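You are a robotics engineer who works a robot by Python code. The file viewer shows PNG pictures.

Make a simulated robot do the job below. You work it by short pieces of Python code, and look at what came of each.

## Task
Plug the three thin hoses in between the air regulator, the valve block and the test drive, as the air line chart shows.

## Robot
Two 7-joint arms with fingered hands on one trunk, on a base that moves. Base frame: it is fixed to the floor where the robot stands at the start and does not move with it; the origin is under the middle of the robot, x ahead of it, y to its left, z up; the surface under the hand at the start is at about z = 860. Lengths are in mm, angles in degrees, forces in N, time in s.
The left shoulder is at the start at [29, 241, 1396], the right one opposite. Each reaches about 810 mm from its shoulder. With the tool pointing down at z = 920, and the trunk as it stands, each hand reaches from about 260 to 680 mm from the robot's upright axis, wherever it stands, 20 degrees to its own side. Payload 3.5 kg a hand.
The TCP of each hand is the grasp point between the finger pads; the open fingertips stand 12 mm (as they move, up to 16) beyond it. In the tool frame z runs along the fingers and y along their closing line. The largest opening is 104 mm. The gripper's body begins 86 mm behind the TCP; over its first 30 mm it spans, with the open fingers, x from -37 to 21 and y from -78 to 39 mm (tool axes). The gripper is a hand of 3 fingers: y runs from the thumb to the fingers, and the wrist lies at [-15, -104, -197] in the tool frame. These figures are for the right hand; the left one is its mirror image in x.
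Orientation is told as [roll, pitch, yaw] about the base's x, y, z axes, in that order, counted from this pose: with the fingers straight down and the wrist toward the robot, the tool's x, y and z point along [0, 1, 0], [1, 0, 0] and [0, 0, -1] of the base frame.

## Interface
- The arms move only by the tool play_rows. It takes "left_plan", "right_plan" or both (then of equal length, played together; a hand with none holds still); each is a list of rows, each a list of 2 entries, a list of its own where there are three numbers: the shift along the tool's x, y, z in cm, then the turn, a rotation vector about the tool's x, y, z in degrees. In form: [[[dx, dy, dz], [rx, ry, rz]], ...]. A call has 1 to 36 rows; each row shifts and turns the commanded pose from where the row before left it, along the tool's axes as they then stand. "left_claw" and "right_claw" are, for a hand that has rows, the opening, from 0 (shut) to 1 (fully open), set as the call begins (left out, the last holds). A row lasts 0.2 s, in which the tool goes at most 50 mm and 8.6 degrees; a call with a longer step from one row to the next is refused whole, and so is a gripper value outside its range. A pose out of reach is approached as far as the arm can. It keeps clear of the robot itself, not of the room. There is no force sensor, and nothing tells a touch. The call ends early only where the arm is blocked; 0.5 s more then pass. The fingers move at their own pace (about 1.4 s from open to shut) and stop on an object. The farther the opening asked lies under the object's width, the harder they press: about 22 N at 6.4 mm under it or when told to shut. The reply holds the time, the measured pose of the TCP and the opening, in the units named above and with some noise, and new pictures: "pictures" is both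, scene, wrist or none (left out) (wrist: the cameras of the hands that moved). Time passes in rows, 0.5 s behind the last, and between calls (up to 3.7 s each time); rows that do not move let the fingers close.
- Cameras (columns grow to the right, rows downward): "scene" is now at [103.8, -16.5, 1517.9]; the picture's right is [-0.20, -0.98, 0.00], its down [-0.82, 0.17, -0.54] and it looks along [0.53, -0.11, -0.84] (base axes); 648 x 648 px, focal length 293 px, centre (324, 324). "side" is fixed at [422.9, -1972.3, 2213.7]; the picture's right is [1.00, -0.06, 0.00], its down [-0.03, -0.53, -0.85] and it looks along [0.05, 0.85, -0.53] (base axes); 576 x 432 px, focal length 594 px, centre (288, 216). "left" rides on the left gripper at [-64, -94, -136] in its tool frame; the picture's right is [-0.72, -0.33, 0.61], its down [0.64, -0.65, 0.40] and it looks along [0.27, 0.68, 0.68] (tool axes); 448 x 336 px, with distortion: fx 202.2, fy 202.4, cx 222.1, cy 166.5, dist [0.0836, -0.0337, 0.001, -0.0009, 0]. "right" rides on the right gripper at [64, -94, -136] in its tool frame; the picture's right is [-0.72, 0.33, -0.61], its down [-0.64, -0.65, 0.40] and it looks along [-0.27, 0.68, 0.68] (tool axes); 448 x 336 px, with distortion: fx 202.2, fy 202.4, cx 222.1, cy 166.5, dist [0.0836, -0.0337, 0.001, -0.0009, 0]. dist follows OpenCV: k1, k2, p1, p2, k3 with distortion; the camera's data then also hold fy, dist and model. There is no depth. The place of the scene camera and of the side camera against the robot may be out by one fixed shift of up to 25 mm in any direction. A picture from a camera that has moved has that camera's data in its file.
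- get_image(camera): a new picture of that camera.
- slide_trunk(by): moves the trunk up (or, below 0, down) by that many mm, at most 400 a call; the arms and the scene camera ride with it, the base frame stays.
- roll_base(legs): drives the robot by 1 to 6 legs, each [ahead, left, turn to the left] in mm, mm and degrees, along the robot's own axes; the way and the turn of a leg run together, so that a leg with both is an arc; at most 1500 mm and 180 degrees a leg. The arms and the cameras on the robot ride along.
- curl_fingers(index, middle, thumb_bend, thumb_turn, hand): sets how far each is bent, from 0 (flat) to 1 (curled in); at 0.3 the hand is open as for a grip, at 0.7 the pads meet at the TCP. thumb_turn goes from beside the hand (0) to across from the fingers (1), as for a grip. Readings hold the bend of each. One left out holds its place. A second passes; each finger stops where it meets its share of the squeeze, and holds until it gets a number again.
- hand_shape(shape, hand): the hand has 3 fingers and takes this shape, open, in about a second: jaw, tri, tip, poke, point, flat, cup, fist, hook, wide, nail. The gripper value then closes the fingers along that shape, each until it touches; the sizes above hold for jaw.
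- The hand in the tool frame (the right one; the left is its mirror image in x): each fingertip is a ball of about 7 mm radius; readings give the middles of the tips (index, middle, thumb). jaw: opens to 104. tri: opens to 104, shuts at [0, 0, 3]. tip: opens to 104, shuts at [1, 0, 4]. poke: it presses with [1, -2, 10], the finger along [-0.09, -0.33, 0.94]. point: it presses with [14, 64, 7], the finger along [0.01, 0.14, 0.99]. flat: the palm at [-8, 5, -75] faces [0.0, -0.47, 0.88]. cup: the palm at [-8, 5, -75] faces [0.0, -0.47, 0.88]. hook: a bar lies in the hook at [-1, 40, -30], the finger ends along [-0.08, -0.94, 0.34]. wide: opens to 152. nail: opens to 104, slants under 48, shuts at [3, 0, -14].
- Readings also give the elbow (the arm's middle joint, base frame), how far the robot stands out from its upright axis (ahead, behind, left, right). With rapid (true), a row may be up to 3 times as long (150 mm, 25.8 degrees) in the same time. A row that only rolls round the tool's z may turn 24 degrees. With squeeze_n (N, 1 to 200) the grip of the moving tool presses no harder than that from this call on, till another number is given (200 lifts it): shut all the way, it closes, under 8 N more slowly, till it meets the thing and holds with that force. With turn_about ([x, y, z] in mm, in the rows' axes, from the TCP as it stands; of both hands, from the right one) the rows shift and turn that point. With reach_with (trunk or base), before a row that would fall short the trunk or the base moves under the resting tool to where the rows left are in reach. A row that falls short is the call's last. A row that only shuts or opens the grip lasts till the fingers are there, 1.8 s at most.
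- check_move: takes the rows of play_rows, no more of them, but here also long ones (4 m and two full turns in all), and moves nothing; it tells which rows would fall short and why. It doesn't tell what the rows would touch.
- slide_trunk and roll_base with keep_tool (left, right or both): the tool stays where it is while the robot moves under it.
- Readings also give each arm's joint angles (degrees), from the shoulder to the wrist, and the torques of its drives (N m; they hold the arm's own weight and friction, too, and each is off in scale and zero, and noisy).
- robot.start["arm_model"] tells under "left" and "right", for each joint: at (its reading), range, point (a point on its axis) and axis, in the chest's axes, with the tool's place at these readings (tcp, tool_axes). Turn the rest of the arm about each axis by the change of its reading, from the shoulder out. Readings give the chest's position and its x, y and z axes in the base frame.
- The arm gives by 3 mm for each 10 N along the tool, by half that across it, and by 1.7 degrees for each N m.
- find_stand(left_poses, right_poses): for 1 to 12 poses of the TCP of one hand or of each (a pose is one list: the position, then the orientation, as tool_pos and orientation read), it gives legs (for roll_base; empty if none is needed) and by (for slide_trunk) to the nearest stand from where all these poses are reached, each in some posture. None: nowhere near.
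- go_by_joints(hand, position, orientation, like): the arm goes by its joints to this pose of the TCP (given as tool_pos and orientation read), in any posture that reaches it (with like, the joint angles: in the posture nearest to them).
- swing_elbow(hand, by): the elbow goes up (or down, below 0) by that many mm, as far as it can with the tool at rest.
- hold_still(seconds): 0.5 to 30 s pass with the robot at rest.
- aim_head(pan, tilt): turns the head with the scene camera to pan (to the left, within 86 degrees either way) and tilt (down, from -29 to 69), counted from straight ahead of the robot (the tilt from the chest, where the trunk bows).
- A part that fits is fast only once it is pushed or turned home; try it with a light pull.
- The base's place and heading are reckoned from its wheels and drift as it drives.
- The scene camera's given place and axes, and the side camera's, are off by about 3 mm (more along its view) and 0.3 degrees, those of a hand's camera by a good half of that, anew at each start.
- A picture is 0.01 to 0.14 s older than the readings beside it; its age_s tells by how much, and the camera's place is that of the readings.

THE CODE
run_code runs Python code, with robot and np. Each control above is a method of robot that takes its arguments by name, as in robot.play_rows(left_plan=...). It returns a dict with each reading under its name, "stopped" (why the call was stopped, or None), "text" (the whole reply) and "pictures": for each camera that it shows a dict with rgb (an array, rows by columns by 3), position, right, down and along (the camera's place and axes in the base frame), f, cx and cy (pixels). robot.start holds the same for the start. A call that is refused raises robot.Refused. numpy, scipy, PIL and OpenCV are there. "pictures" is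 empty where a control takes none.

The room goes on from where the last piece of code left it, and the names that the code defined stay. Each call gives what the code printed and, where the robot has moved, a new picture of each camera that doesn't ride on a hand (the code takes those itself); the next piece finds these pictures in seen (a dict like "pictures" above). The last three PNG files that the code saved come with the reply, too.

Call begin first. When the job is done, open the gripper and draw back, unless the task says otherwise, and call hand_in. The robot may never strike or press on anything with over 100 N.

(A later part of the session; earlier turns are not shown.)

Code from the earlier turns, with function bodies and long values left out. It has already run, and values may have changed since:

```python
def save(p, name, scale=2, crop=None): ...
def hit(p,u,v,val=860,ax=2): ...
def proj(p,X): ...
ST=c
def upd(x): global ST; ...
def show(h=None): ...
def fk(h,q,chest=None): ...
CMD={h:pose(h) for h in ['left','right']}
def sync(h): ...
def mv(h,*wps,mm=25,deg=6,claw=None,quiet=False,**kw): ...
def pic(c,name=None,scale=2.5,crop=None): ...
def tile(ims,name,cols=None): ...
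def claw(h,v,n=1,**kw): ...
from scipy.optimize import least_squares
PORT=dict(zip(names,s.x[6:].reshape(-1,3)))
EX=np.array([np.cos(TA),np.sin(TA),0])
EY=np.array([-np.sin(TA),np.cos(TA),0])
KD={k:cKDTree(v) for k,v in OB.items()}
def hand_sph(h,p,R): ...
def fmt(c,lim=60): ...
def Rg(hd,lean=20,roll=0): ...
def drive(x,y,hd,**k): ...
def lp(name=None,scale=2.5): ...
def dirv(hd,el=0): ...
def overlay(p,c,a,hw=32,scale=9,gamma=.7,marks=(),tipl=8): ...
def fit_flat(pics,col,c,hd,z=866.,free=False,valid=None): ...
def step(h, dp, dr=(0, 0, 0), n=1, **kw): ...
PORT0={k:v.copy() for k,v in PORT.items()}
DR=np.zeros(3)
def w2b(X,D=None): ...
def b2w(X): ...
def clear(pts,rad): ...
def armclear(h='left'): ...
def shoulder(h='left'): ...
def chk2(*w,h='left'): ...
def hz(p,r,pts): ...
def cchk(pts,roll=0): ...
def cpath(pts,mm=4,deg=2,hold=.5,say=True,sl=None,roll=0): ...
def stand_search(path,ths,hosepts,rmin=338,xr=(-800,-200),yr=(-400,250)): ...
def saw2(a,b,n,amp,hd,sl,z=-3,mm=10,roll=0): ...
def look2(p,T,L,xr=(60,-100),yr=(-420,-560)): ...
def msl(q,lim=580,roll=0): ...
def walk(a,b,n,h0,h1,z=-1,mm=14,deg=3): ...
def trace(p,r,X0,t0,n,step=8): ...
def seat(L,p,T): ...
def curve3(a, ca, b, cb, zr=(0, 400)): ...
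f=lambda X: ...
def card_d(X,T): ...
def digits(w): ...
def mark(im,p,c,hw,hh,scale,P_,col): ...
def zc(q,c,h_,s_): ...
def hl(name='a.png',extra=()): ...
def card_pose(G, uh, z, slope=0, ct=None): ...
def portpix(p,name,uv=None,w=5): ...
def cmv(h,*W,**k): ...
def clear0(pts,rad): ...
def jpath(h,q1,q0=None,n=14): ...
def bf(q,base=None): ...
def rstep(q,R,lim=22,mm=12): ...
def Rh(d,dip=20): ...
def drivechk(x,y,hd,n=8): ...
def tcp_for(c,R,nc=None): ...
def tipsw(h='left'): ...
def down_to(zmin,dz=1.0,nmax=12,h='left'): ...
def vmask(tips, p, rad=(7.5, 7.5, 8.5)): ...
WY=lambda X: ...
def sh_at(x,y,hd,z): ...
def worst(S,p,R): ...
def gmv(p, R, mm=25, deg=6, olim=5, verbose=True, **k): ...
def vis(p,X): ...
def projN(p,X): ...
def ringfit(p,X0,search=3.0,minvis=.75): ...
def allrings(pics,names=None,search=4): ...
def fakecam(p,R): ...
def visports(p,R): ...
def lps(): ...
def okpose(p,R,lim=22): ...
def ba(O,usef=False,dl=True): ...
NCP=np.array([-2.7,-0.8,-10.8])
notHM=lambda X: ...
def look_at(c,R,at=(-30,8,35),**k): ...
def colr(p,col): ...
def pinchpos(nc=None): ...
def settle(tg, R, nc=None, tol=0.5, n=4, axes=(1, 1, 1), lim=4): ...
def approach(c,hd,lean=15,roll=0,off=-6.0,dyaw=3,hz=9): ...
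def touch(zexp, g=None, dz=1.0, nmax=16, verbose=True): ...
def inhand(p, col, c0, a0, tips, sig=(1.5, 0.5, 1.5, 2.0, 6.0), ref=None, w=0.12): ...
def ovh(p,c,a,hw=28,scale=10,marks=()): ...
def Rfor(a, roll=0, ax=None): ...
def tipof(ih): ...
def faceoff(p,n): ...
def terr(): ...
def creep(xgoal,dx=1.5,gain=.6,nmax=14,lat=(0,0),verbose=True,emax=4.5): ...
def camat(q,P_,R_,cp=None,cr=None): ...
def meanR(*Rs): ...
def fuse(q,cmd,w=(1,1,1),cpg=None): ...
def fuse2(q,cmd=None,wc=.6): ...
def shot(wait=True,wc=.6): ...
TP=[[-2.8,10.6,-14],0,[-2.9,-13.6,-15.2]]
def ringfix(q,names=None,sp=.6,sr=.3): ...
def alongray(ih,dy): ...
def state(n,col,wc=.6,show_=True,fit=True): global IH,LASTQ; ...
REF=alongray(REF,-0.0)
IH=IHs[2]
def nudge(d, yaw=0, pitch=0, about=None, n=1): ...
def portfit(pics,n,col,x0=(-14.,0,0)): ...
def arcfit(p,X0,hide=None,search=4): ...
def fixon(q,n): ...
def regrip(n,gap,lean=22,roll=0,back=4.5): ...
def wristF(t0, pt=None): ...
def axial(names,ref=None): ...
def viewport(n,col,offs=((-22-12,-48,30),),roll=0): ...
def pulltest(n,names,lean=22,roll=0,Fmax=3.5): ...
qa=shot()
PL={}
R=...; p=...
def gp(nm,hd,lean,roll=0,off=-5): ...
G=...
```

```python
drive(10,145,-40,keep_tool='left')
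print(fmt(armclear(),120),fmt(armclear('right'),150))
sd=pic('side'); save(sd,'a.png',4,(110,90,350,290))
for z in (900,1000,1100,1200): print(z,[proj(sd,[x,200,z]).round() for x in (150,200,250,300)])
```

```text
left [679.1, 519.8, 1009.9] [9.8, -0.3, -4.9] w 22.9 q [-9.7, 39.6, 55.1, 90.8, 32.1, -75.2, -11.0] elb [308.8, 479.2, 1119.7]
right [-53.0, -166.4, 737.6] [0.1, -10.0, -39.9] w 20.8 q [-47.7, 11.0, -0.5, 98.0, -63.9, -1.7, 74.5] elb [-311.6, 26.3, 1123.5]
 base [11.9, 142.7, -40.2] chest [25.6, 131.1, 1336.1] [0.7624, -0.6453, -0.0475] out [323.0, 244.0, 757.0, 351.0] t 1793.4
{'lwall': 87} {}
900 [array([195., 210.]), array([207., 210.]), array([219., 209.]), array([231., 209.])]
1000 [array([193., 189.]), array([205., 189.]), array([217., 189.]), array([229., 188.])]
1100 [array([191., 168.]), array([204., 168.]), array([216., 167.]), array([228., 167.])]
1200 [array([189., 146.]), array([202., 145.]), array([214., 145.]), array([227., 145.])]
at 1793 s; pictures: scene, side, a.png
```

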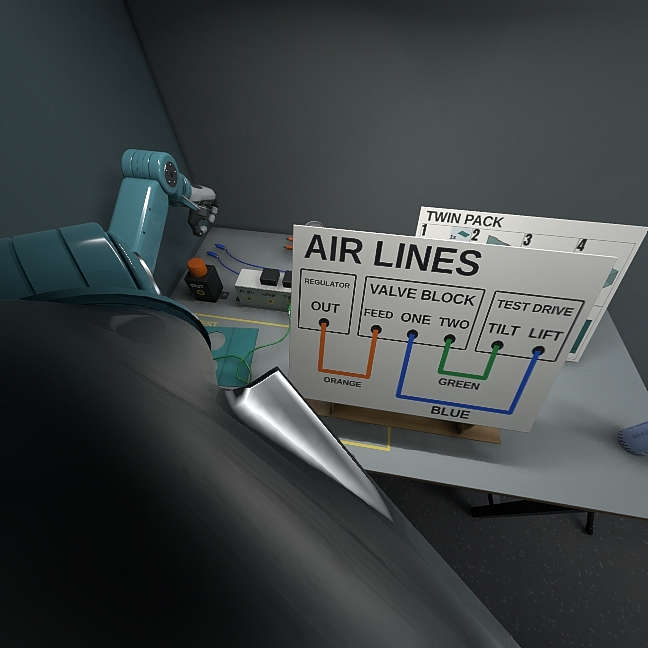

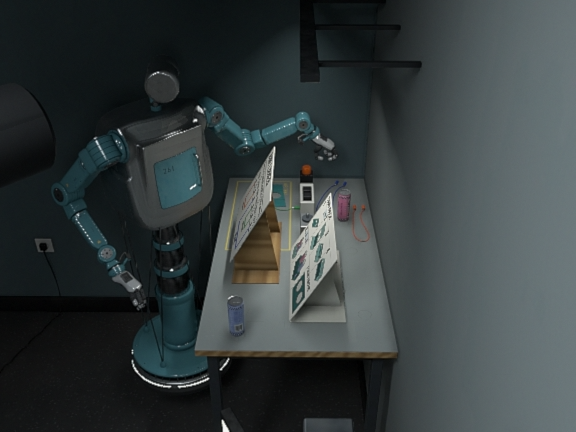

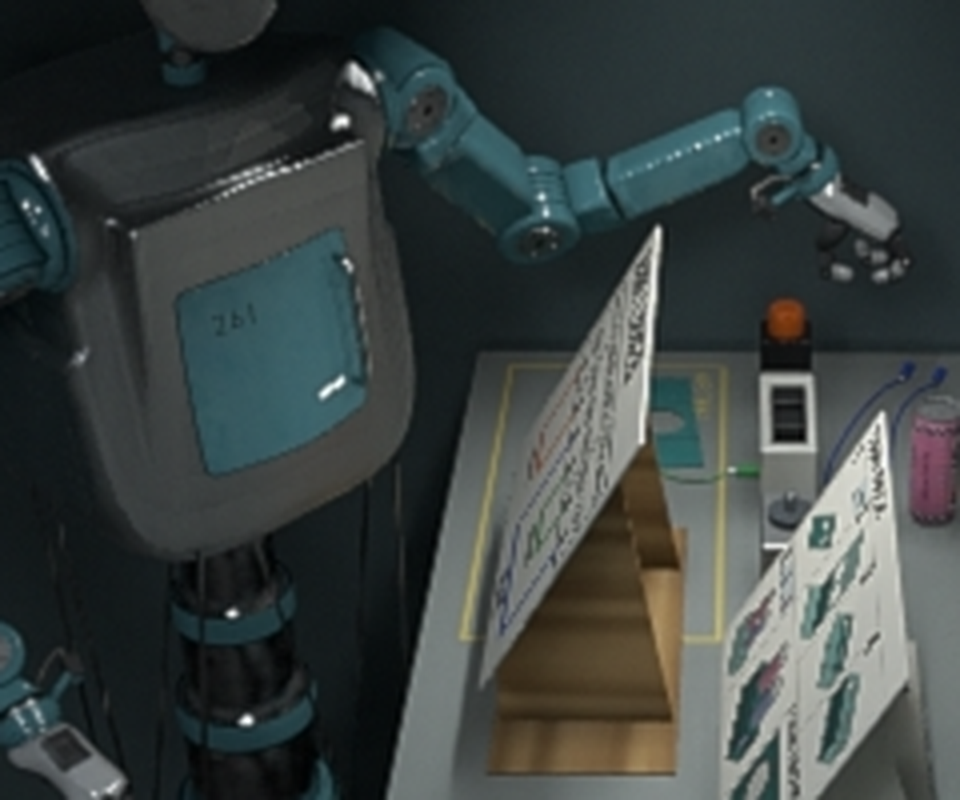

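```python
for st in [(12,215,-50,1275),(12,190,-50,1275),(12,215,-50,1255)]:
    S=sh_at(*st); print(st,S.round(),{k:tuple(int(v) for v in worst(S,*w)) for k,w in G.items()})
drive(10,200,-50,keep_tool='left')
print(fmt(armclear(),120),fmt(armclear('right'),150))
upd(robot.slide_trunk(by=-60,keep_tool='left')); sync('left'); sync('right'); show(); print(shoulder(),fmt(armclear(),120))
print({k:tuple(int(v) for v in worst(shoulder(),*w)) for k,w in G.items()})
```

```text
(12, 215, -50, 1275) [ 221.  341. 1275.] {'b1': (-1, 513), 'b2': (23, 544), 'o1': (99, 541), 'gap': (-68, 259), 'lay': (-65, 327)}
(12, 190, -50, 1275) [ 221.  316. 1275.] {'b1': (22, 524), 'b2': (50, 554), 'o1': (115, 544), 'gap': (-41, 274), 'lay': (-42, 340)}
(12, 215, -50, 1255) [ 221.  341. 1255.] {'b1': (-8, 505), 'b2': (14, 536), 'o1': (90, 533), 'gap': (-67, 252), 'lay': (-67, 314)}
left [679.2, 520.3, 1009.7] [9.7, -0.4, -5.0] w 22.9 q [-17.5, 32.1, 66.5, 99.6, 30.0, -78.5, -8.1] elb [313.8, 497.8, 1102.7]
right [-106.1, -92.7, 737.6] [0.1, -9.9, -49.7] w 20.8 q [-47.7, 11.0, -0.5, 98.0, -63.9, -1.7, 74.5] elb [-326.9, 142.9, 1124.0]
 base [12.9, 201.0, -50.0] chest [22.2, 186.6, 1333.8] [0.6414, -0.7658, -0.0477] out [240.0, 244.0, 761.0, 350.0] t 1795.8
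{'lwall': 75} {}
left [679.2, 520.2, 1010.0] [9.7, -0.4, -5.0] w 22.9 q [-17.9, 36.8, 72.1, 104.0, 33.9, -87.3, -6.8] elb [333.3, 506.9, 1064.9]
right [-104.9, -93.2, 678.1] [0.1, -9.9, -49.7] w 20.8 q [-47.2, 8.3, 2.0, 97.4, -46.4, 1.5, 54.7] elb [-316.2, 147.2, 1069.9]
 base [12.9, 201.0, -50.0] chest [28.4, 178.2, 1276.8] [0.6401, -0.7644, -0.0774] out [240.0, 240.0, 761.0, 343.0] t 1797.4
[ 225.47  317.47 1275.27] {'lwall': 67}
{'b1': (17, 519), 'b2': (43, 549), 'o1': (108, 539), 'gap': (-43, 269), 'lay': (-44, 336)}
at 1797 s; pictures: scene, side
```

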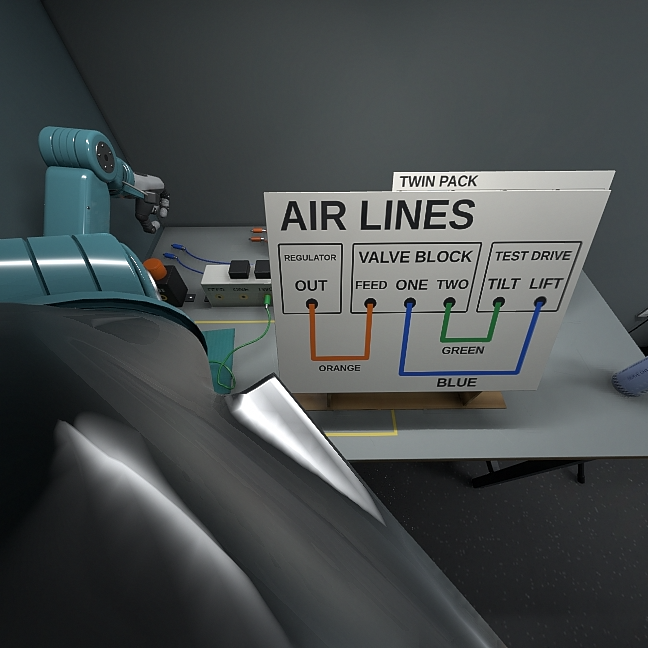

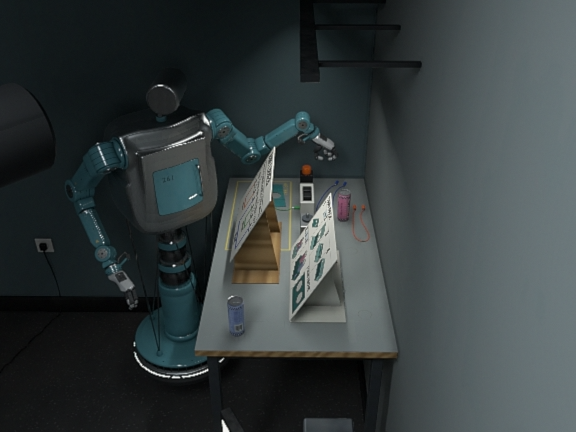

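```python
PLW={k:b2w(c) for k,(c,h) in PL.items()}
def setDR(D):
    global DR,PORT,EX,EY
    DR=np.array(D); PORT={k:w2b(v) for k,v in PORT0.items()}; EX=dirv(-4.05+DR[2]);EY=dirv(85.95+DR[2])
qa=shot(); new={}
for nm,(c,h) in PL.items():
    new[nm]=fit_flat([qa],'blue' if nm[0]=='b' else 'orange',c,h,valid=notHM); print(nm,new[nm],new[nm][0]-c)
tile([overlay(qa,c,dirv(h),hw=22,scale=8) for c,h in new.values()],'a.png')
s=least_squares(lambda D:np.concatenate([(w2b(PLW[k],D)-new[k][0])[:2] for k in new]),DR); print(DR,s.x,s.fun)
```

```text
b1 (array([739.58, 579.8 , 866.  ]), np.float64(72.40342638774369)) [ 2.18 -2.02  0.  ]
b2 (array([777.  , 568.18, 866.  ]), np.float64(72.27582731941867)) [ 1.7  -2.68  0.  ]
o1 (array([807.91, 351.51, 866.  ]), np.float64(89.8819718459314)) [ 0.9  -1.89  0.  ]
o2 (array([847.19, 351.72, 866.  ]), np.float64(90.02366373300202)) [ 0.74 -2.17  0.  ]
[-35.91  79.83   3.78] [-35.13  78.65   3.53] [-0.28  0.07  0.15  0.56 -0.01 -0.37  0.15 -0.26]
at 1798 s; pictures: scene, side, a.png
```

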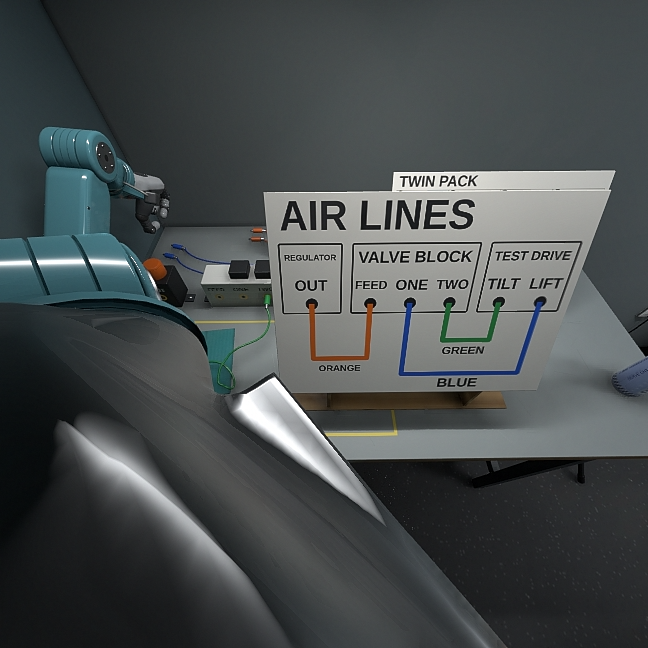

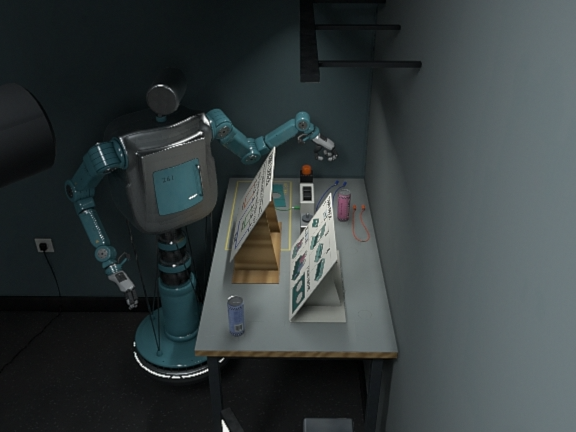

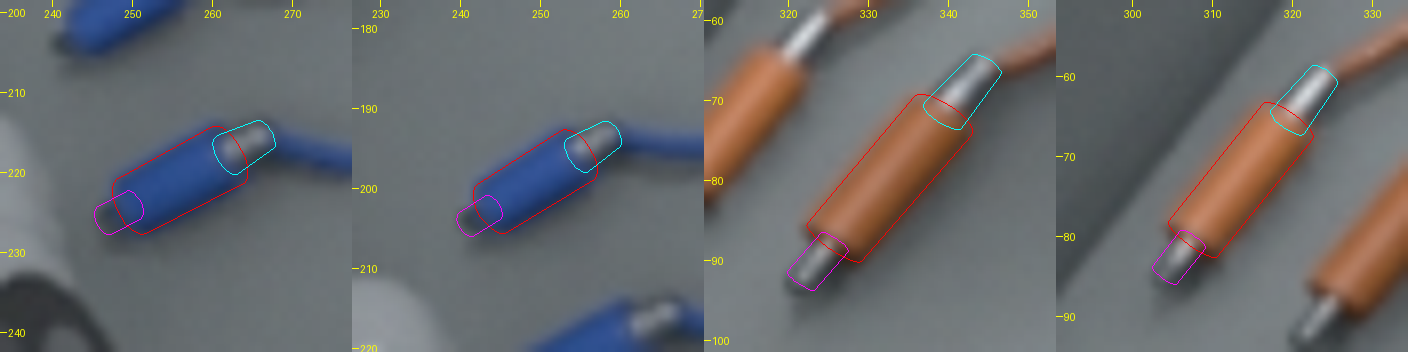

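```python
setDR(s.x); PL=new
SIG=np.array([.5,.6,.3,.3,.08,.08,.05])
def tq(): return np.array(ST['left_joint torques'])
def estF(t0,nc=None):
    # force that the hand puts on the world
    t,R,P,A=fk('left',np.array(ST['left_joint angles'])); pt=t+R@(NCP if nc is None else nc)
    J=np.array([np.cross(A[i],pt-P[i])/1000 for i in range(7)]); return np.linalg.lstsq(J/SIG[:,None],(tq()-t0)/SIG,rcond=None)[0]
def hover(c,h,col,hd=None,lean=15,off=-6.0,hz=11,roll=0,name='a.png'):
    global GP,GR,GC
    R=Rg(h+3 if hd is None else hd,lean,roll); g=np.array(c)+off*dirv(h)
    gmv(tcp_for(g+[0,0,45],R,NCP),R,verbose=False)
    gmv(tcp_for(g+[0,0,hz],R,NCP),R,mm=10)
    q=shot(); c2,h2=fit_flat([q],col,c,h,z=c[2],valid=vmask(ST['left_fingertips'],q)); P_,R_=q['tool']
    g=c2+off*dirv(h2); e=g-(P_+R_@NCP); print('plug',c2,round(h2,1),'pinch->goal',e,'cmd-P',q['cmd']-P_)
    GP=CMD['left'][0]+e; GR=R; GC=(c2,h2)
    overlay(q,c2,dirv(h2),hw=40,scale=9,gamma=.6,marks=[proj(q,P_+R_@np.array(t)) for t in ST['left_fingertips']]).save(name)
def land(fz=1.6,start=3.5,nmax=8,verbose=True):
    mv('left',(GP+[0,0,start+2],GR),mm=3,quiet=True); step('left',[0,0,-2]); t0=tq()
    for i in range(nmax):
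        step('left',[0,0,-1]); F=estF(t0)
        if verbose: print('   dz',round(CMD['left'][0][2]-GP[2],1),'pinch',pinchpos(),'F',F)
        if F[2]<-fz: return True
    return False
def grab(col,sq=5,name='b.png'):
    global REF,IH,TP
    claw('left',0.0,squeeze_n=sq); q=shot(wc=0); TP=ST['left_fingertips']
    c,h=fit_flat([q],col,GC[0],GC[1],z=GC[0][2],valid=vmask(TP,q)); P_,R_=q['tool']; REF=(R_.T@(c-P_),R_.T@dirv(h))
    print('closed w',ST['left_gripper_width'],'in hand',REF,'tips',TP[0],TP[2])
    step('left',[0,0,16],n=3); q2=shot(); TP=ST['left_fingertips']; IH=inhand(q2,col,*REF,TP); print('lifted w',ST['left_gripper_width'],IH)
    tile([ovh(q,*REF),ovh(q2,*IH[:2])],name)
R=Rg(80,15); gmv((760,545,960),R)
hover(*PL['b2'],'blue',hd=79,off=-4)
```

```text
at [760.4, 542.6, 960.8] [14.9, 0.1, -9.8] q [-11.7, 46.3, 61.0, 77.3, 32.9, -69.2, -16.7] elb [376.1, 499.2, 1087.7] arm {} hand path {} t 1799.6
at [778.0, 570.3, 868.7] [14.8, 0.1, -11.2] q [-4.6, 47.7, 54.4, 52.2, 37.4, -50.2, -29.8] elb [399.2, 481.6, 1087.3] arm {'reg': 43, 'lwall': 40} hand path {'reg': 35, 'lwall': 35, 'table': 25} t 1801.9
plug [776.14 567.5  866.  ] 68.8 pinch->goal [ -1.13  -1.24 -11.85] cmd-P [-0.04 -0.61 -0.84]
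at 1802 s; pictures: scene, side, a.png
```

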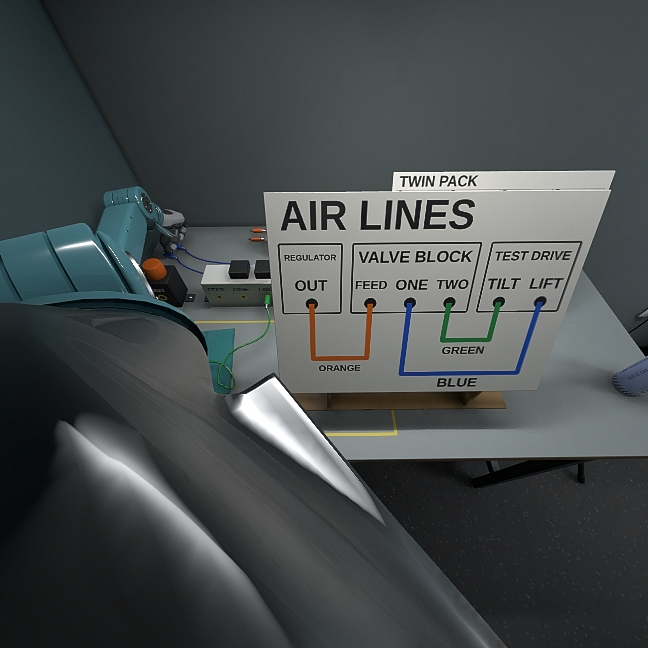

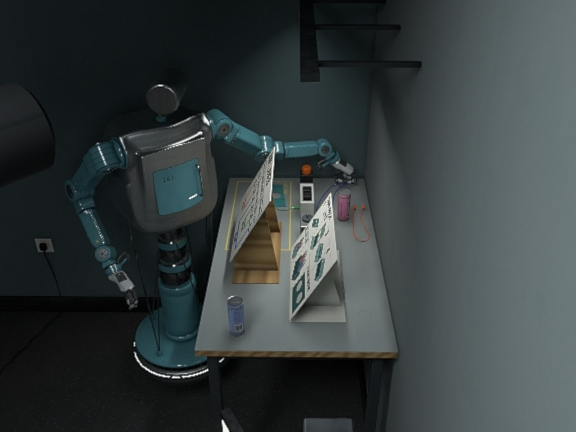

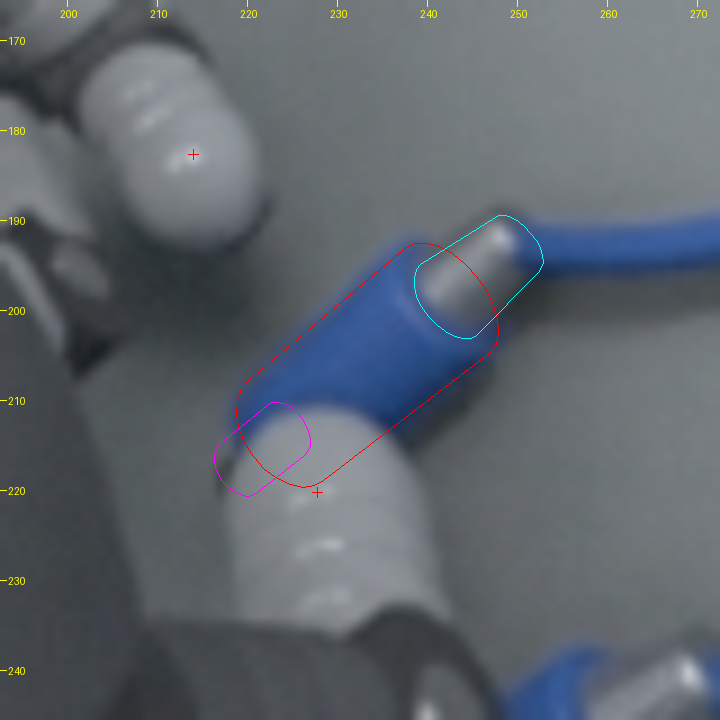

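```python
print(land())
grab('blue')
```

```text
dz 2.5 pinch [775.89 562.57 872.65] F [ 0.5  -0.04 -1.68]
True
closed w 7.0 in hand (array([ 0.91, -1.98, -5.48]), array([0.96, 0.06, 0.26])) tips [-3.0, 8.9, -14.0] [-1.7, -12.4, -15.3]
lifted w 0.1 (array([-1.83, -2.91,  7.78]), array([0.97, 0.06, 0.24]), array([-2.86, -0.96, 13.33,  0.44, -1.08]))
at 1809 s; pictures: scene, side, b.png
```

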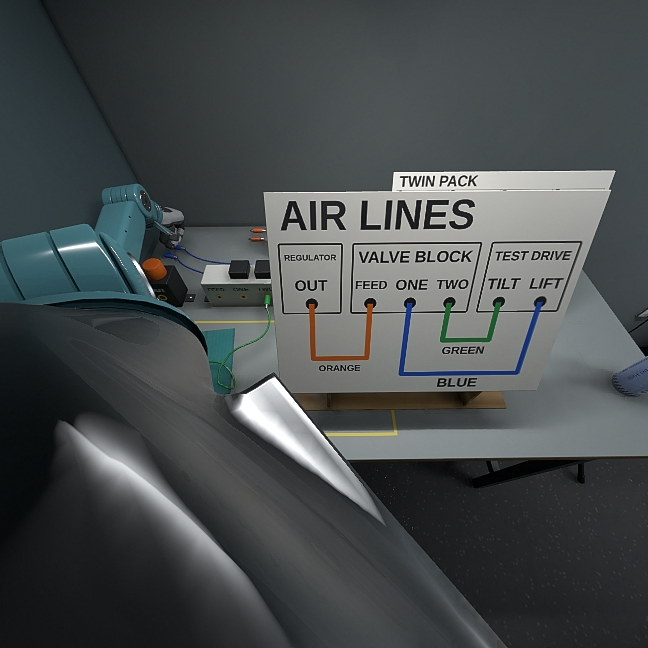

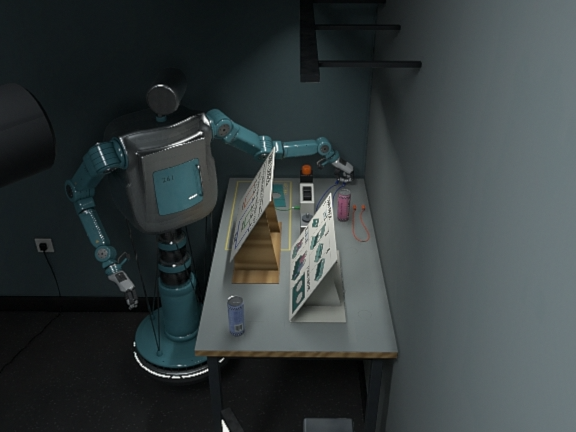

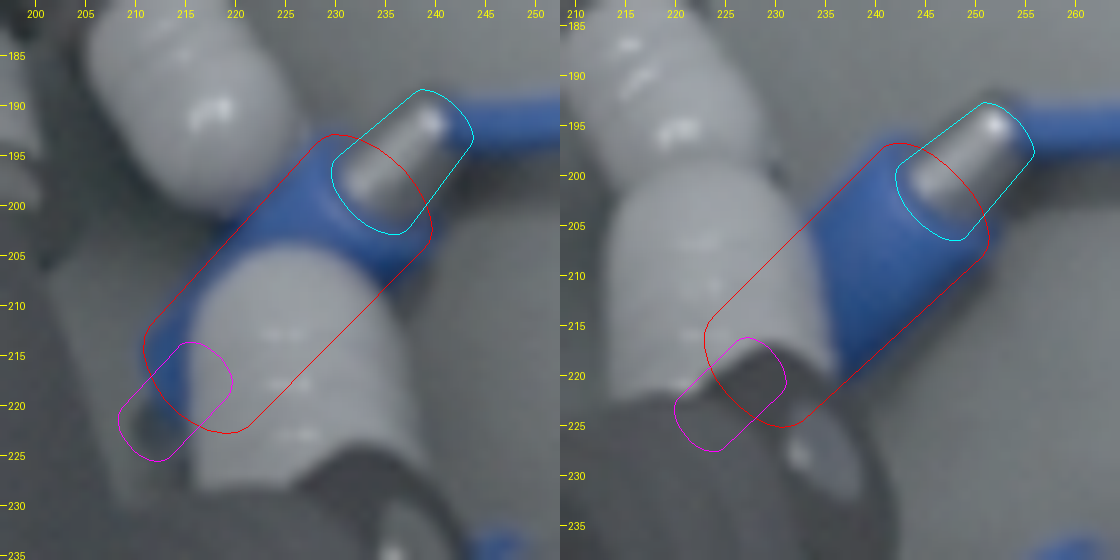

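```python
def fpinch(nc=None):
    q=fuse2(lp()); P_,R_=q['tool']; return P_+R_@(NCP if nc is None else nc)
def land(fz=3.0,nmax=9,verbose=True):
    zc_=GC[0][2]-1.0
    mv('left',(GP+[0,0,5],GR),mm=3,quiet=True); step('left',[0,0,-2]); step('left',[0,0,-1.5]); t0=tq()
    for i in range(nmax):
        step('left',[0,0,-1]); F=estF(t0); p=fpinch()
        if verbose: print('   dz',round(CMD['left'][0][2]-GP[2],1),'pinch',p,'F',F)
        if F[2]<-fz and p[2]<zc_+2.2: return True
        if F[2]<-8: return False
    return False
claw('left',0.22)
hover(*GC,'blue',hd=77,off=-4)
ok=land(); print(ok)
if ok: grab('blue')
```

```text
at [775.5, 568.3, 868.5] [14.9, 0.1, -12.9] q [-5.7, 47.3, 54.8, 53.3, 39.2, -50.4, -31.7] elb [397.8, 482.6, 1088.8] arm {'reg': 43, 'lwall': 39} hand path {'reg': 32, 'lwall': 32, 'table': 25} t 1811.6
plug [773.96 568.2  866.  ] 73.0 pinch->goal [ -1.24   1.45 -11.64] cmd-P [ 0.68  0.87 -0.62]
   dz 0.5 pinch [773.94 564.26 872.13] F [ 0.39  0.28 -1.83]
   dz -0.5 pinch [774.26 564.14 871.92] F [-1.12  0.5  -2.  ]
   dz -1.5 pinch [773.99 564.68 871.92] F [-1.44  0.1  -3.11]
   dz -2.5 pinch [775.61 564.53 871.4 ] F [-1.14  0.74 -5.18]
   dz -3.5 pinch [775.86 564.34 871.35] F [ 0.56  0.94 -7.66]
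   dz -4.5 pinch [775.77 564.1  871.09] F [-0.77 -0.6  -7.8 ]
   dz -5.5 pinch [775.8  564.16 871.02] F [  1.76  -0.67 -10.85]
False
at 1818 s; pictures: scene, side, a.png
```

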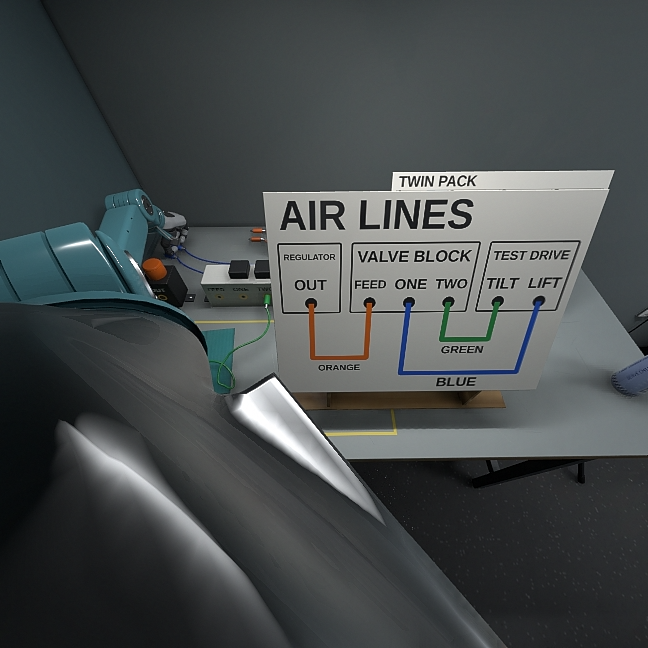

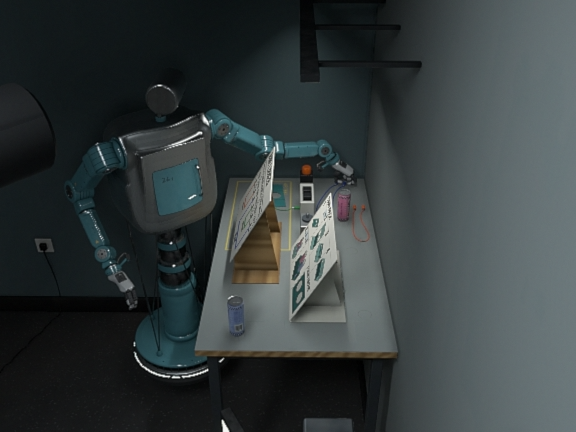

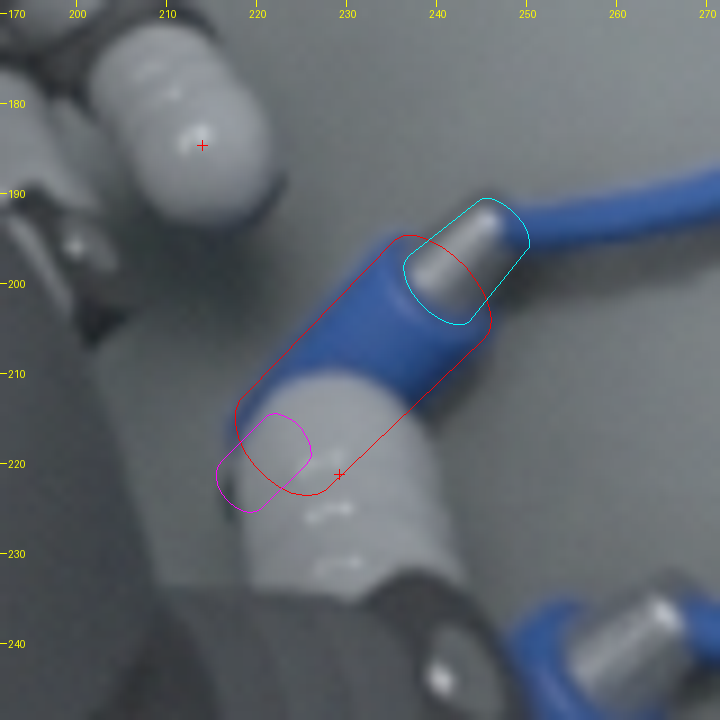

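```python
step('left',[0,0,7.5],n=2); print(fpinch()); t0=tq()
d=CMD['left'][1][:,1]*[1,1,0]; d/=np.linalg.norm(d); print(d)
for i in range(3):
    step('left',8*d,n=2); print(fpinch(),estF(t0))
step('left',-5*d+[0,0,6],n=2)
q=shot(); c0=GC[0]+19*d; c,h=fit_flat([q],'blue',c0,GC[1],valid=vmask(ST['left_fingertips'],q)); print(c,h)
overlay(q,c,dirv(h),hw=70,scale=6).save('a.png')
```

```text
[774.33 565.46 872.33]
[ 0.97 -0.22 -0.  ]
[780.96 563.03 871.15] [0.23 1.11 2.67]
[789.26 561.55 868.86] [0.27 1.16 4.65]
[796.49 559.81 867.69] [-0.34  0.98  8.12]
[790.33 562.29 866.  ] 65.11567719462633
at 1822 s; pictures: scene, side, a.png
```

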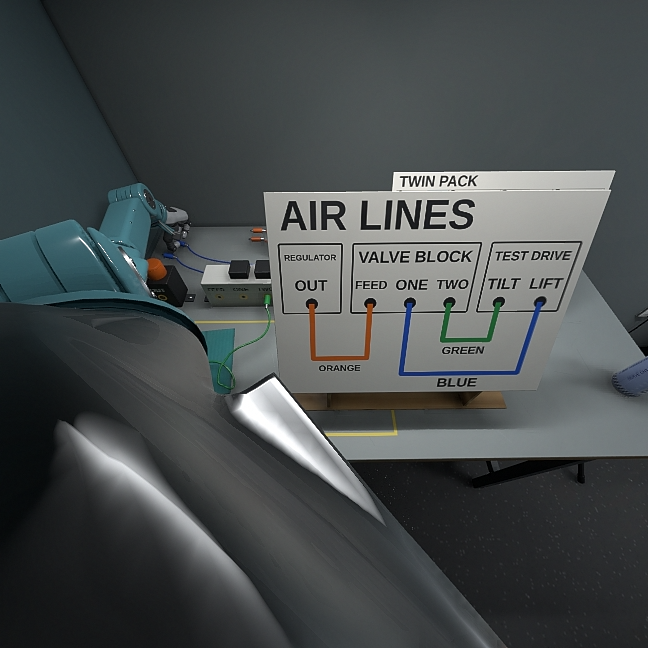

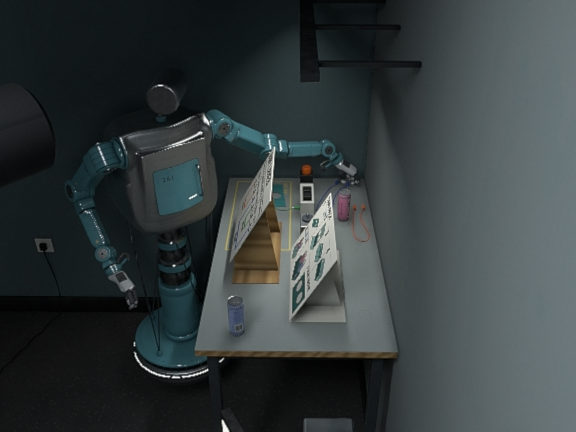

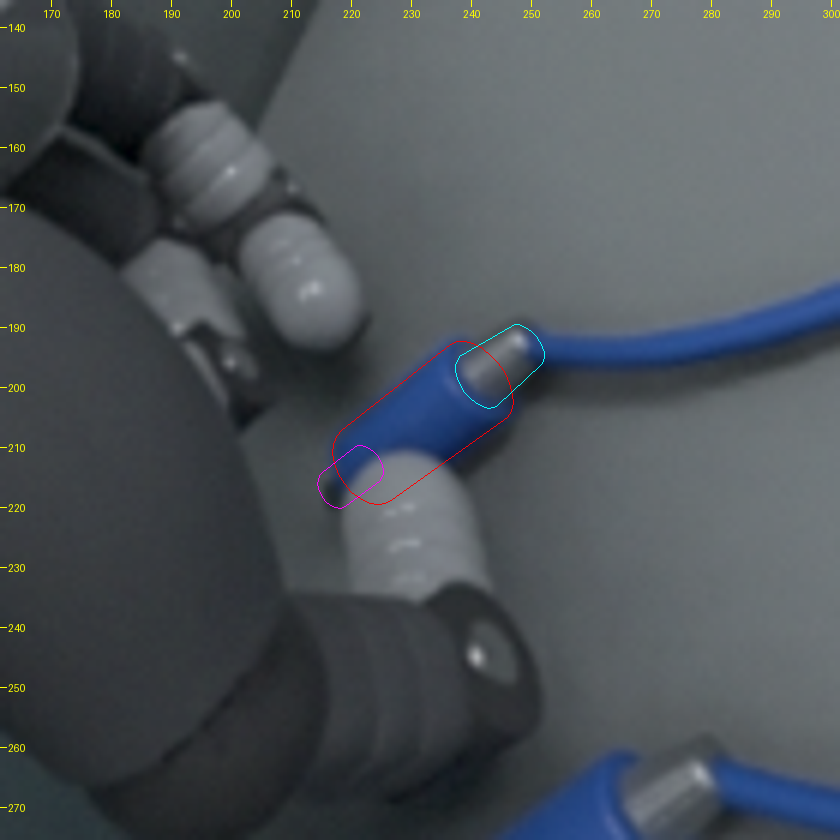

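```python
hover(c,h,'blue',hd=72,off=-4)
ok=land(); print(ok)
if ok: grab('blue')
```

```text
at [790.4, 563.4, 868.2] [15.0, -0.1, -17.8] q [-1.7, 50.7, 52.3, 45.4, 45.0, -48.6, -41.6] elb [415.4, 479.0, 1103.0] arm {'reg': 47, 'lwall': 34} hand path {'reg': 38, 'lwall': 27, 'bwall': 35, 'table': 25} t 1824.1
plug [789.99 562.15 866.  ] 63.4 pinch->goal [ -0.05   0.19 -11.41] cmd-P [ 0.41  0.28 -0.41]
   dz 0.5 pinch [788.24 558.81 867.14] F [-0.54  0.04  0.89]
   dz -0.5 pinch [788.47 558.33 865.59] F [-1.23 -0.09  1.27]
   dz -1.5 pinch [788.49 558.22 865.58] F [-1.89  0.1   1.78]
   dz -2.5 pinch [788.34 558.97 865.57] F [-2.13 -0.67 -0.67]
   dz -3.5 pinch [788.13 559.06 865.15] F [-0.3  -1.01 -3.22]
True
closed w 11.1 in hand (array([  2.68,  -0.49, -11.75]), array([0.96, 0.08, 0.26])) tips [-3.4, 11.5, -15.3] [-2.8, -13.4, -16.2]
lifted w 8.5 (array([  2.12,  -0.96, -11.32]), array([0.97, 0.05, 0.22]), array([-0.52, -0.34,  0.64, -1.46, -2.36]))
at 1832 s; pictures: scene, side, a.png, b.png
```

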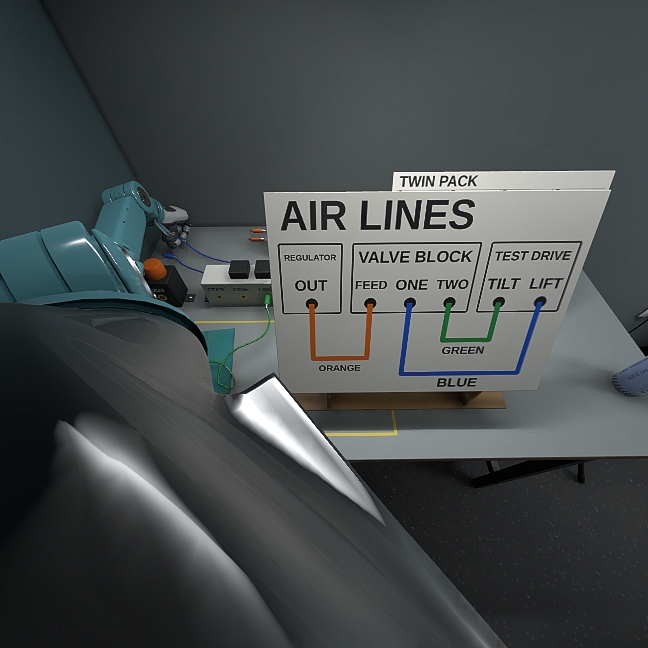

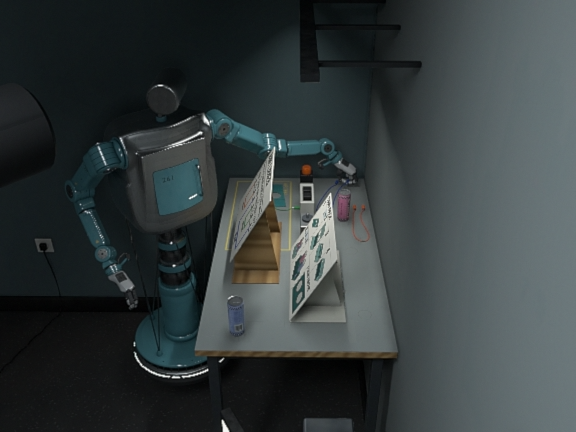

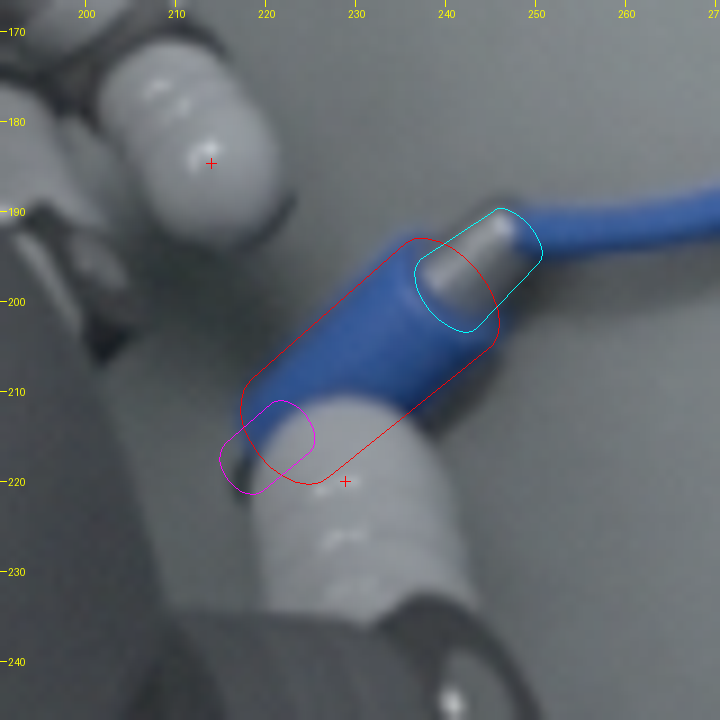

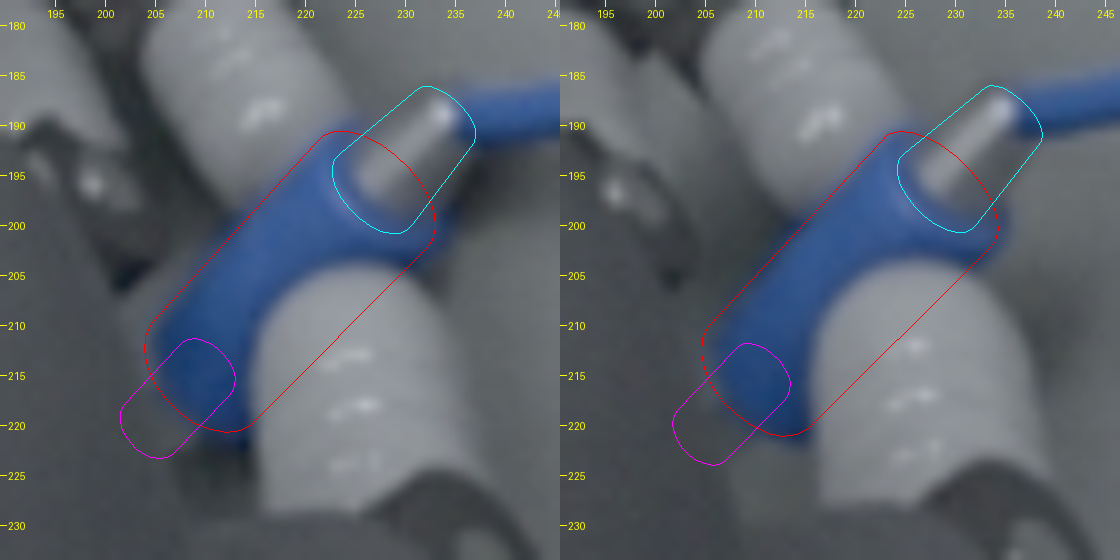

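```python
R=CMD['left'][1]
gmv((765,520,960),R,mm=15); gmv((720,485,995),R,mm=15); gmv((650,478,995),Rg(60,15),mm=15)
q=shot(); print(ST['left_gripper_width'],inhand(q,'blue',*IH[:2],TP,ref=REF)); save(q,'a.png',2.2)
sc=pic('scene'); save(sc,'b.png',4,(110,160,330,360))
```

```text
at [765.0, 520.4, 961.0] [14.9, -0.1, -17.8] q [-12.4, 47.0, 59.2, 77.8, 38.7, -68.2, -22.5] elb [379.6, 503.0, 1091.1] arm {} hand path {'reg': 39, 'lwall': 33, 'bwall': 39, 'table': 39} t 1834.2
at [719.1, 483.7, 995.4] [15.0, -0.1, -17.8] q [-16.6, 41.7, 62.4, 97.9, 36.2, -79.4, -13.8] elb [353.1, 507.5, 1076.1] arm {} hand path {} t 1836.0
at [650.1, 479.7, 995.3] [15.0, 0.0, -29.8] q [-25.0, 31.9, 70.9, 111.8, 47.1, -82.5, -25.1] elb [293.0, 518.8, 1060.4] arm {} hand path {} t 1838.4
8.5 (array([  2.28,  -0.84, -10.83]), array([0.97, 0.06, 0.25]), array([-0.39, -0.25,  0.96, -1.05, -0.56]))
at 1839 s; pictures: scene, side, a.png, b.png
```

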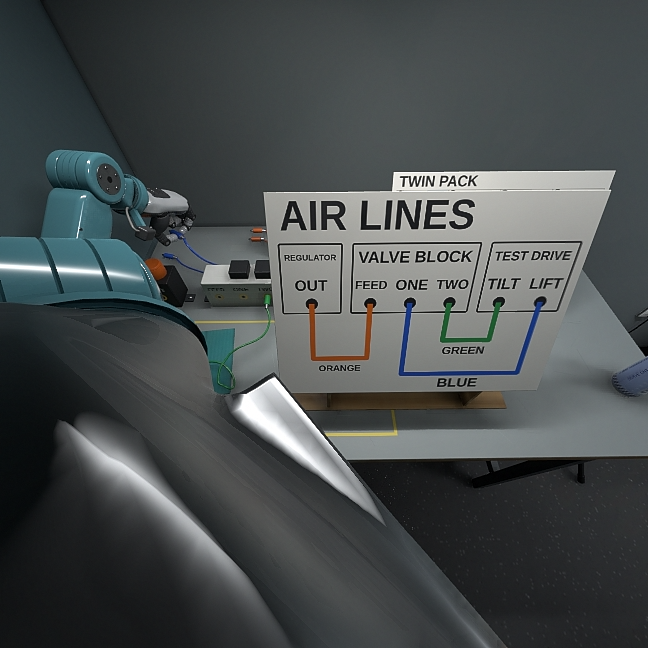

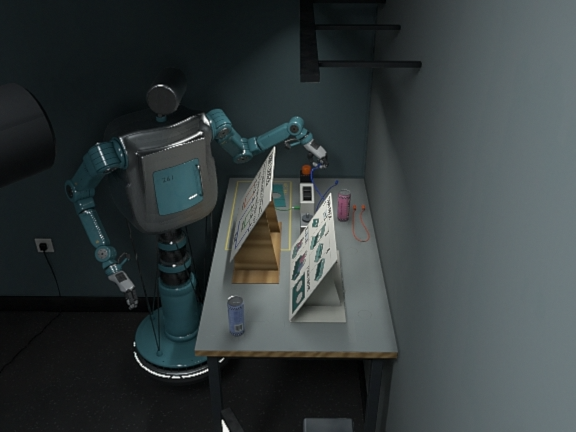

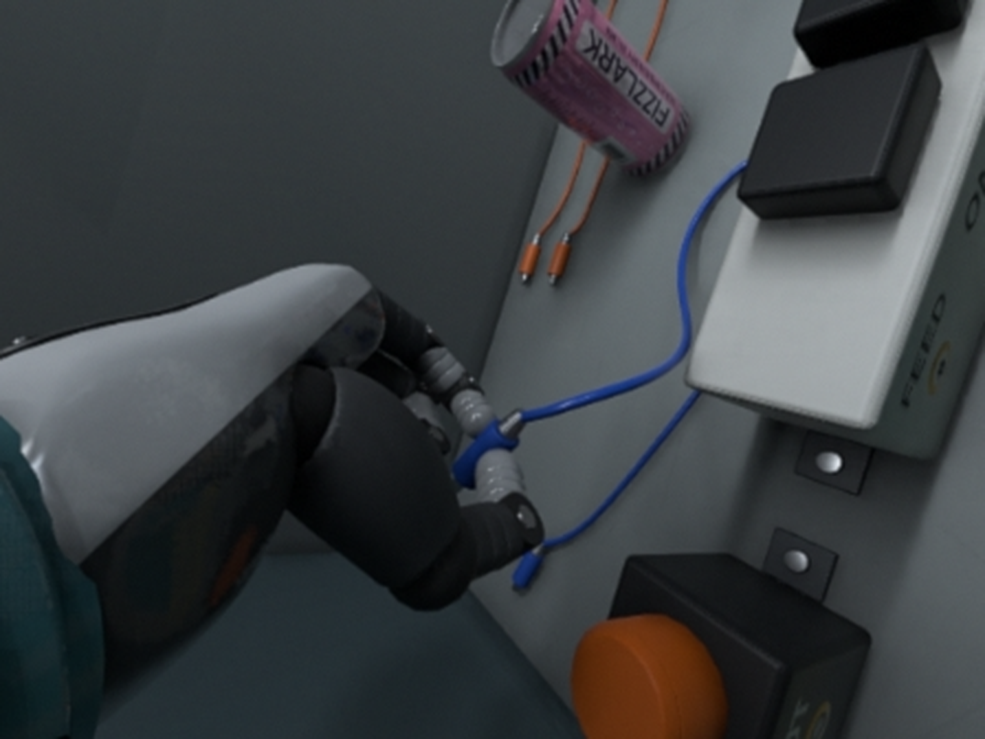

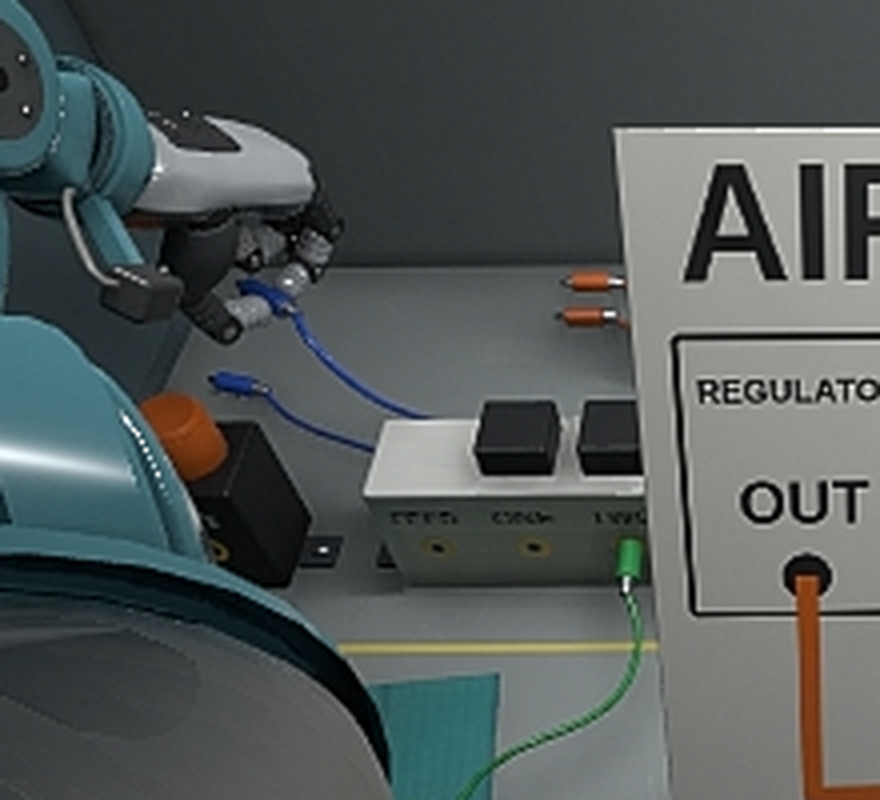

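```python
gmv((645,500,1010),Rg(60,15),mm=15)
upd(robot.slide_trunk(by=57,keep_tool='left')); sync('left'); sync('right'); print(fmt(armclear(),100))
drive(-40,95,-27,keep_tool='left'); print(fmt(armclear(),100))
gmv((530,500,1010),Rg(60,15),mm=15)
gmv((470,490,940),Rg(60,15),mm=15)
q=shot(); print(ST['left_gripper_width'],inhand(q,'blue',*IH[:2],TP,ref=REF)); save(q,'a.png',2.2)
sc=pic('scene'); save(sc,'b.png',4,(170,180,390,380))
```

```text
at [644.5, 498.4, 1011.4] [15.0, -0.1, -29.8] q [-26.7, 32.6, 75.7, 110.9, 50.4, -84.3, -27.5] elb [293.0, 527.1, 1068.1] arm {'lwall': 47} hand path {} t 1839.7
{'lwall': 60}
left [642.6, 496.6, 1010.4] [15.0, 0.0, -29.9] w 8.5 q [13.8, 50.5, 24.5, 69.7, 49.9, -66.1, -41.2] elb [259.7, 473.4, 1160.8]
right [-37.4, -224.9, 733.3] [0.1, -10.0, -26.5] w 20.8 q [-47.3, 9.8, 0.6, 97.2, -44.5, -0.4, 54.0] elb [-332.0, -94.3, 1119.8]
 base [-45.0, 94.7, -26.8] chest [-29.4, 82.2, 1334.6] [0.8908, -0.4519, -0.0481] out [482.0, 242.0, 702.0, 344.0] t 1845.3
{'lwall': 79}
at [529.9, 502.3, 1011.3] [15.1, -0.1, -29.8] q [-13.9, 40.6, 46.6, 99.4, 51.3, -73.1, -35.8] elb [157.5, 496.1, 1122.2] arm {} hand path {} t 1848.0
at [468.9, 492.2, 941.5] [15.1, 0.0, -29.8] q [-22.7, 27.9, 47.5, 105.2, 48.9, -65.2, -40.4] elb [87.5, 472.6, 1093.9] arm {} hand path {} t 1850.5
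8.5 (array([  1.91,  -0.88, -11.4 ]), array([0.97, 0.06, 0.25]), array([-0.77, -0.27,  0.39, -1.31, -0.44]))
at 1851 s; pictures: scene, side, a.png, b.png
```

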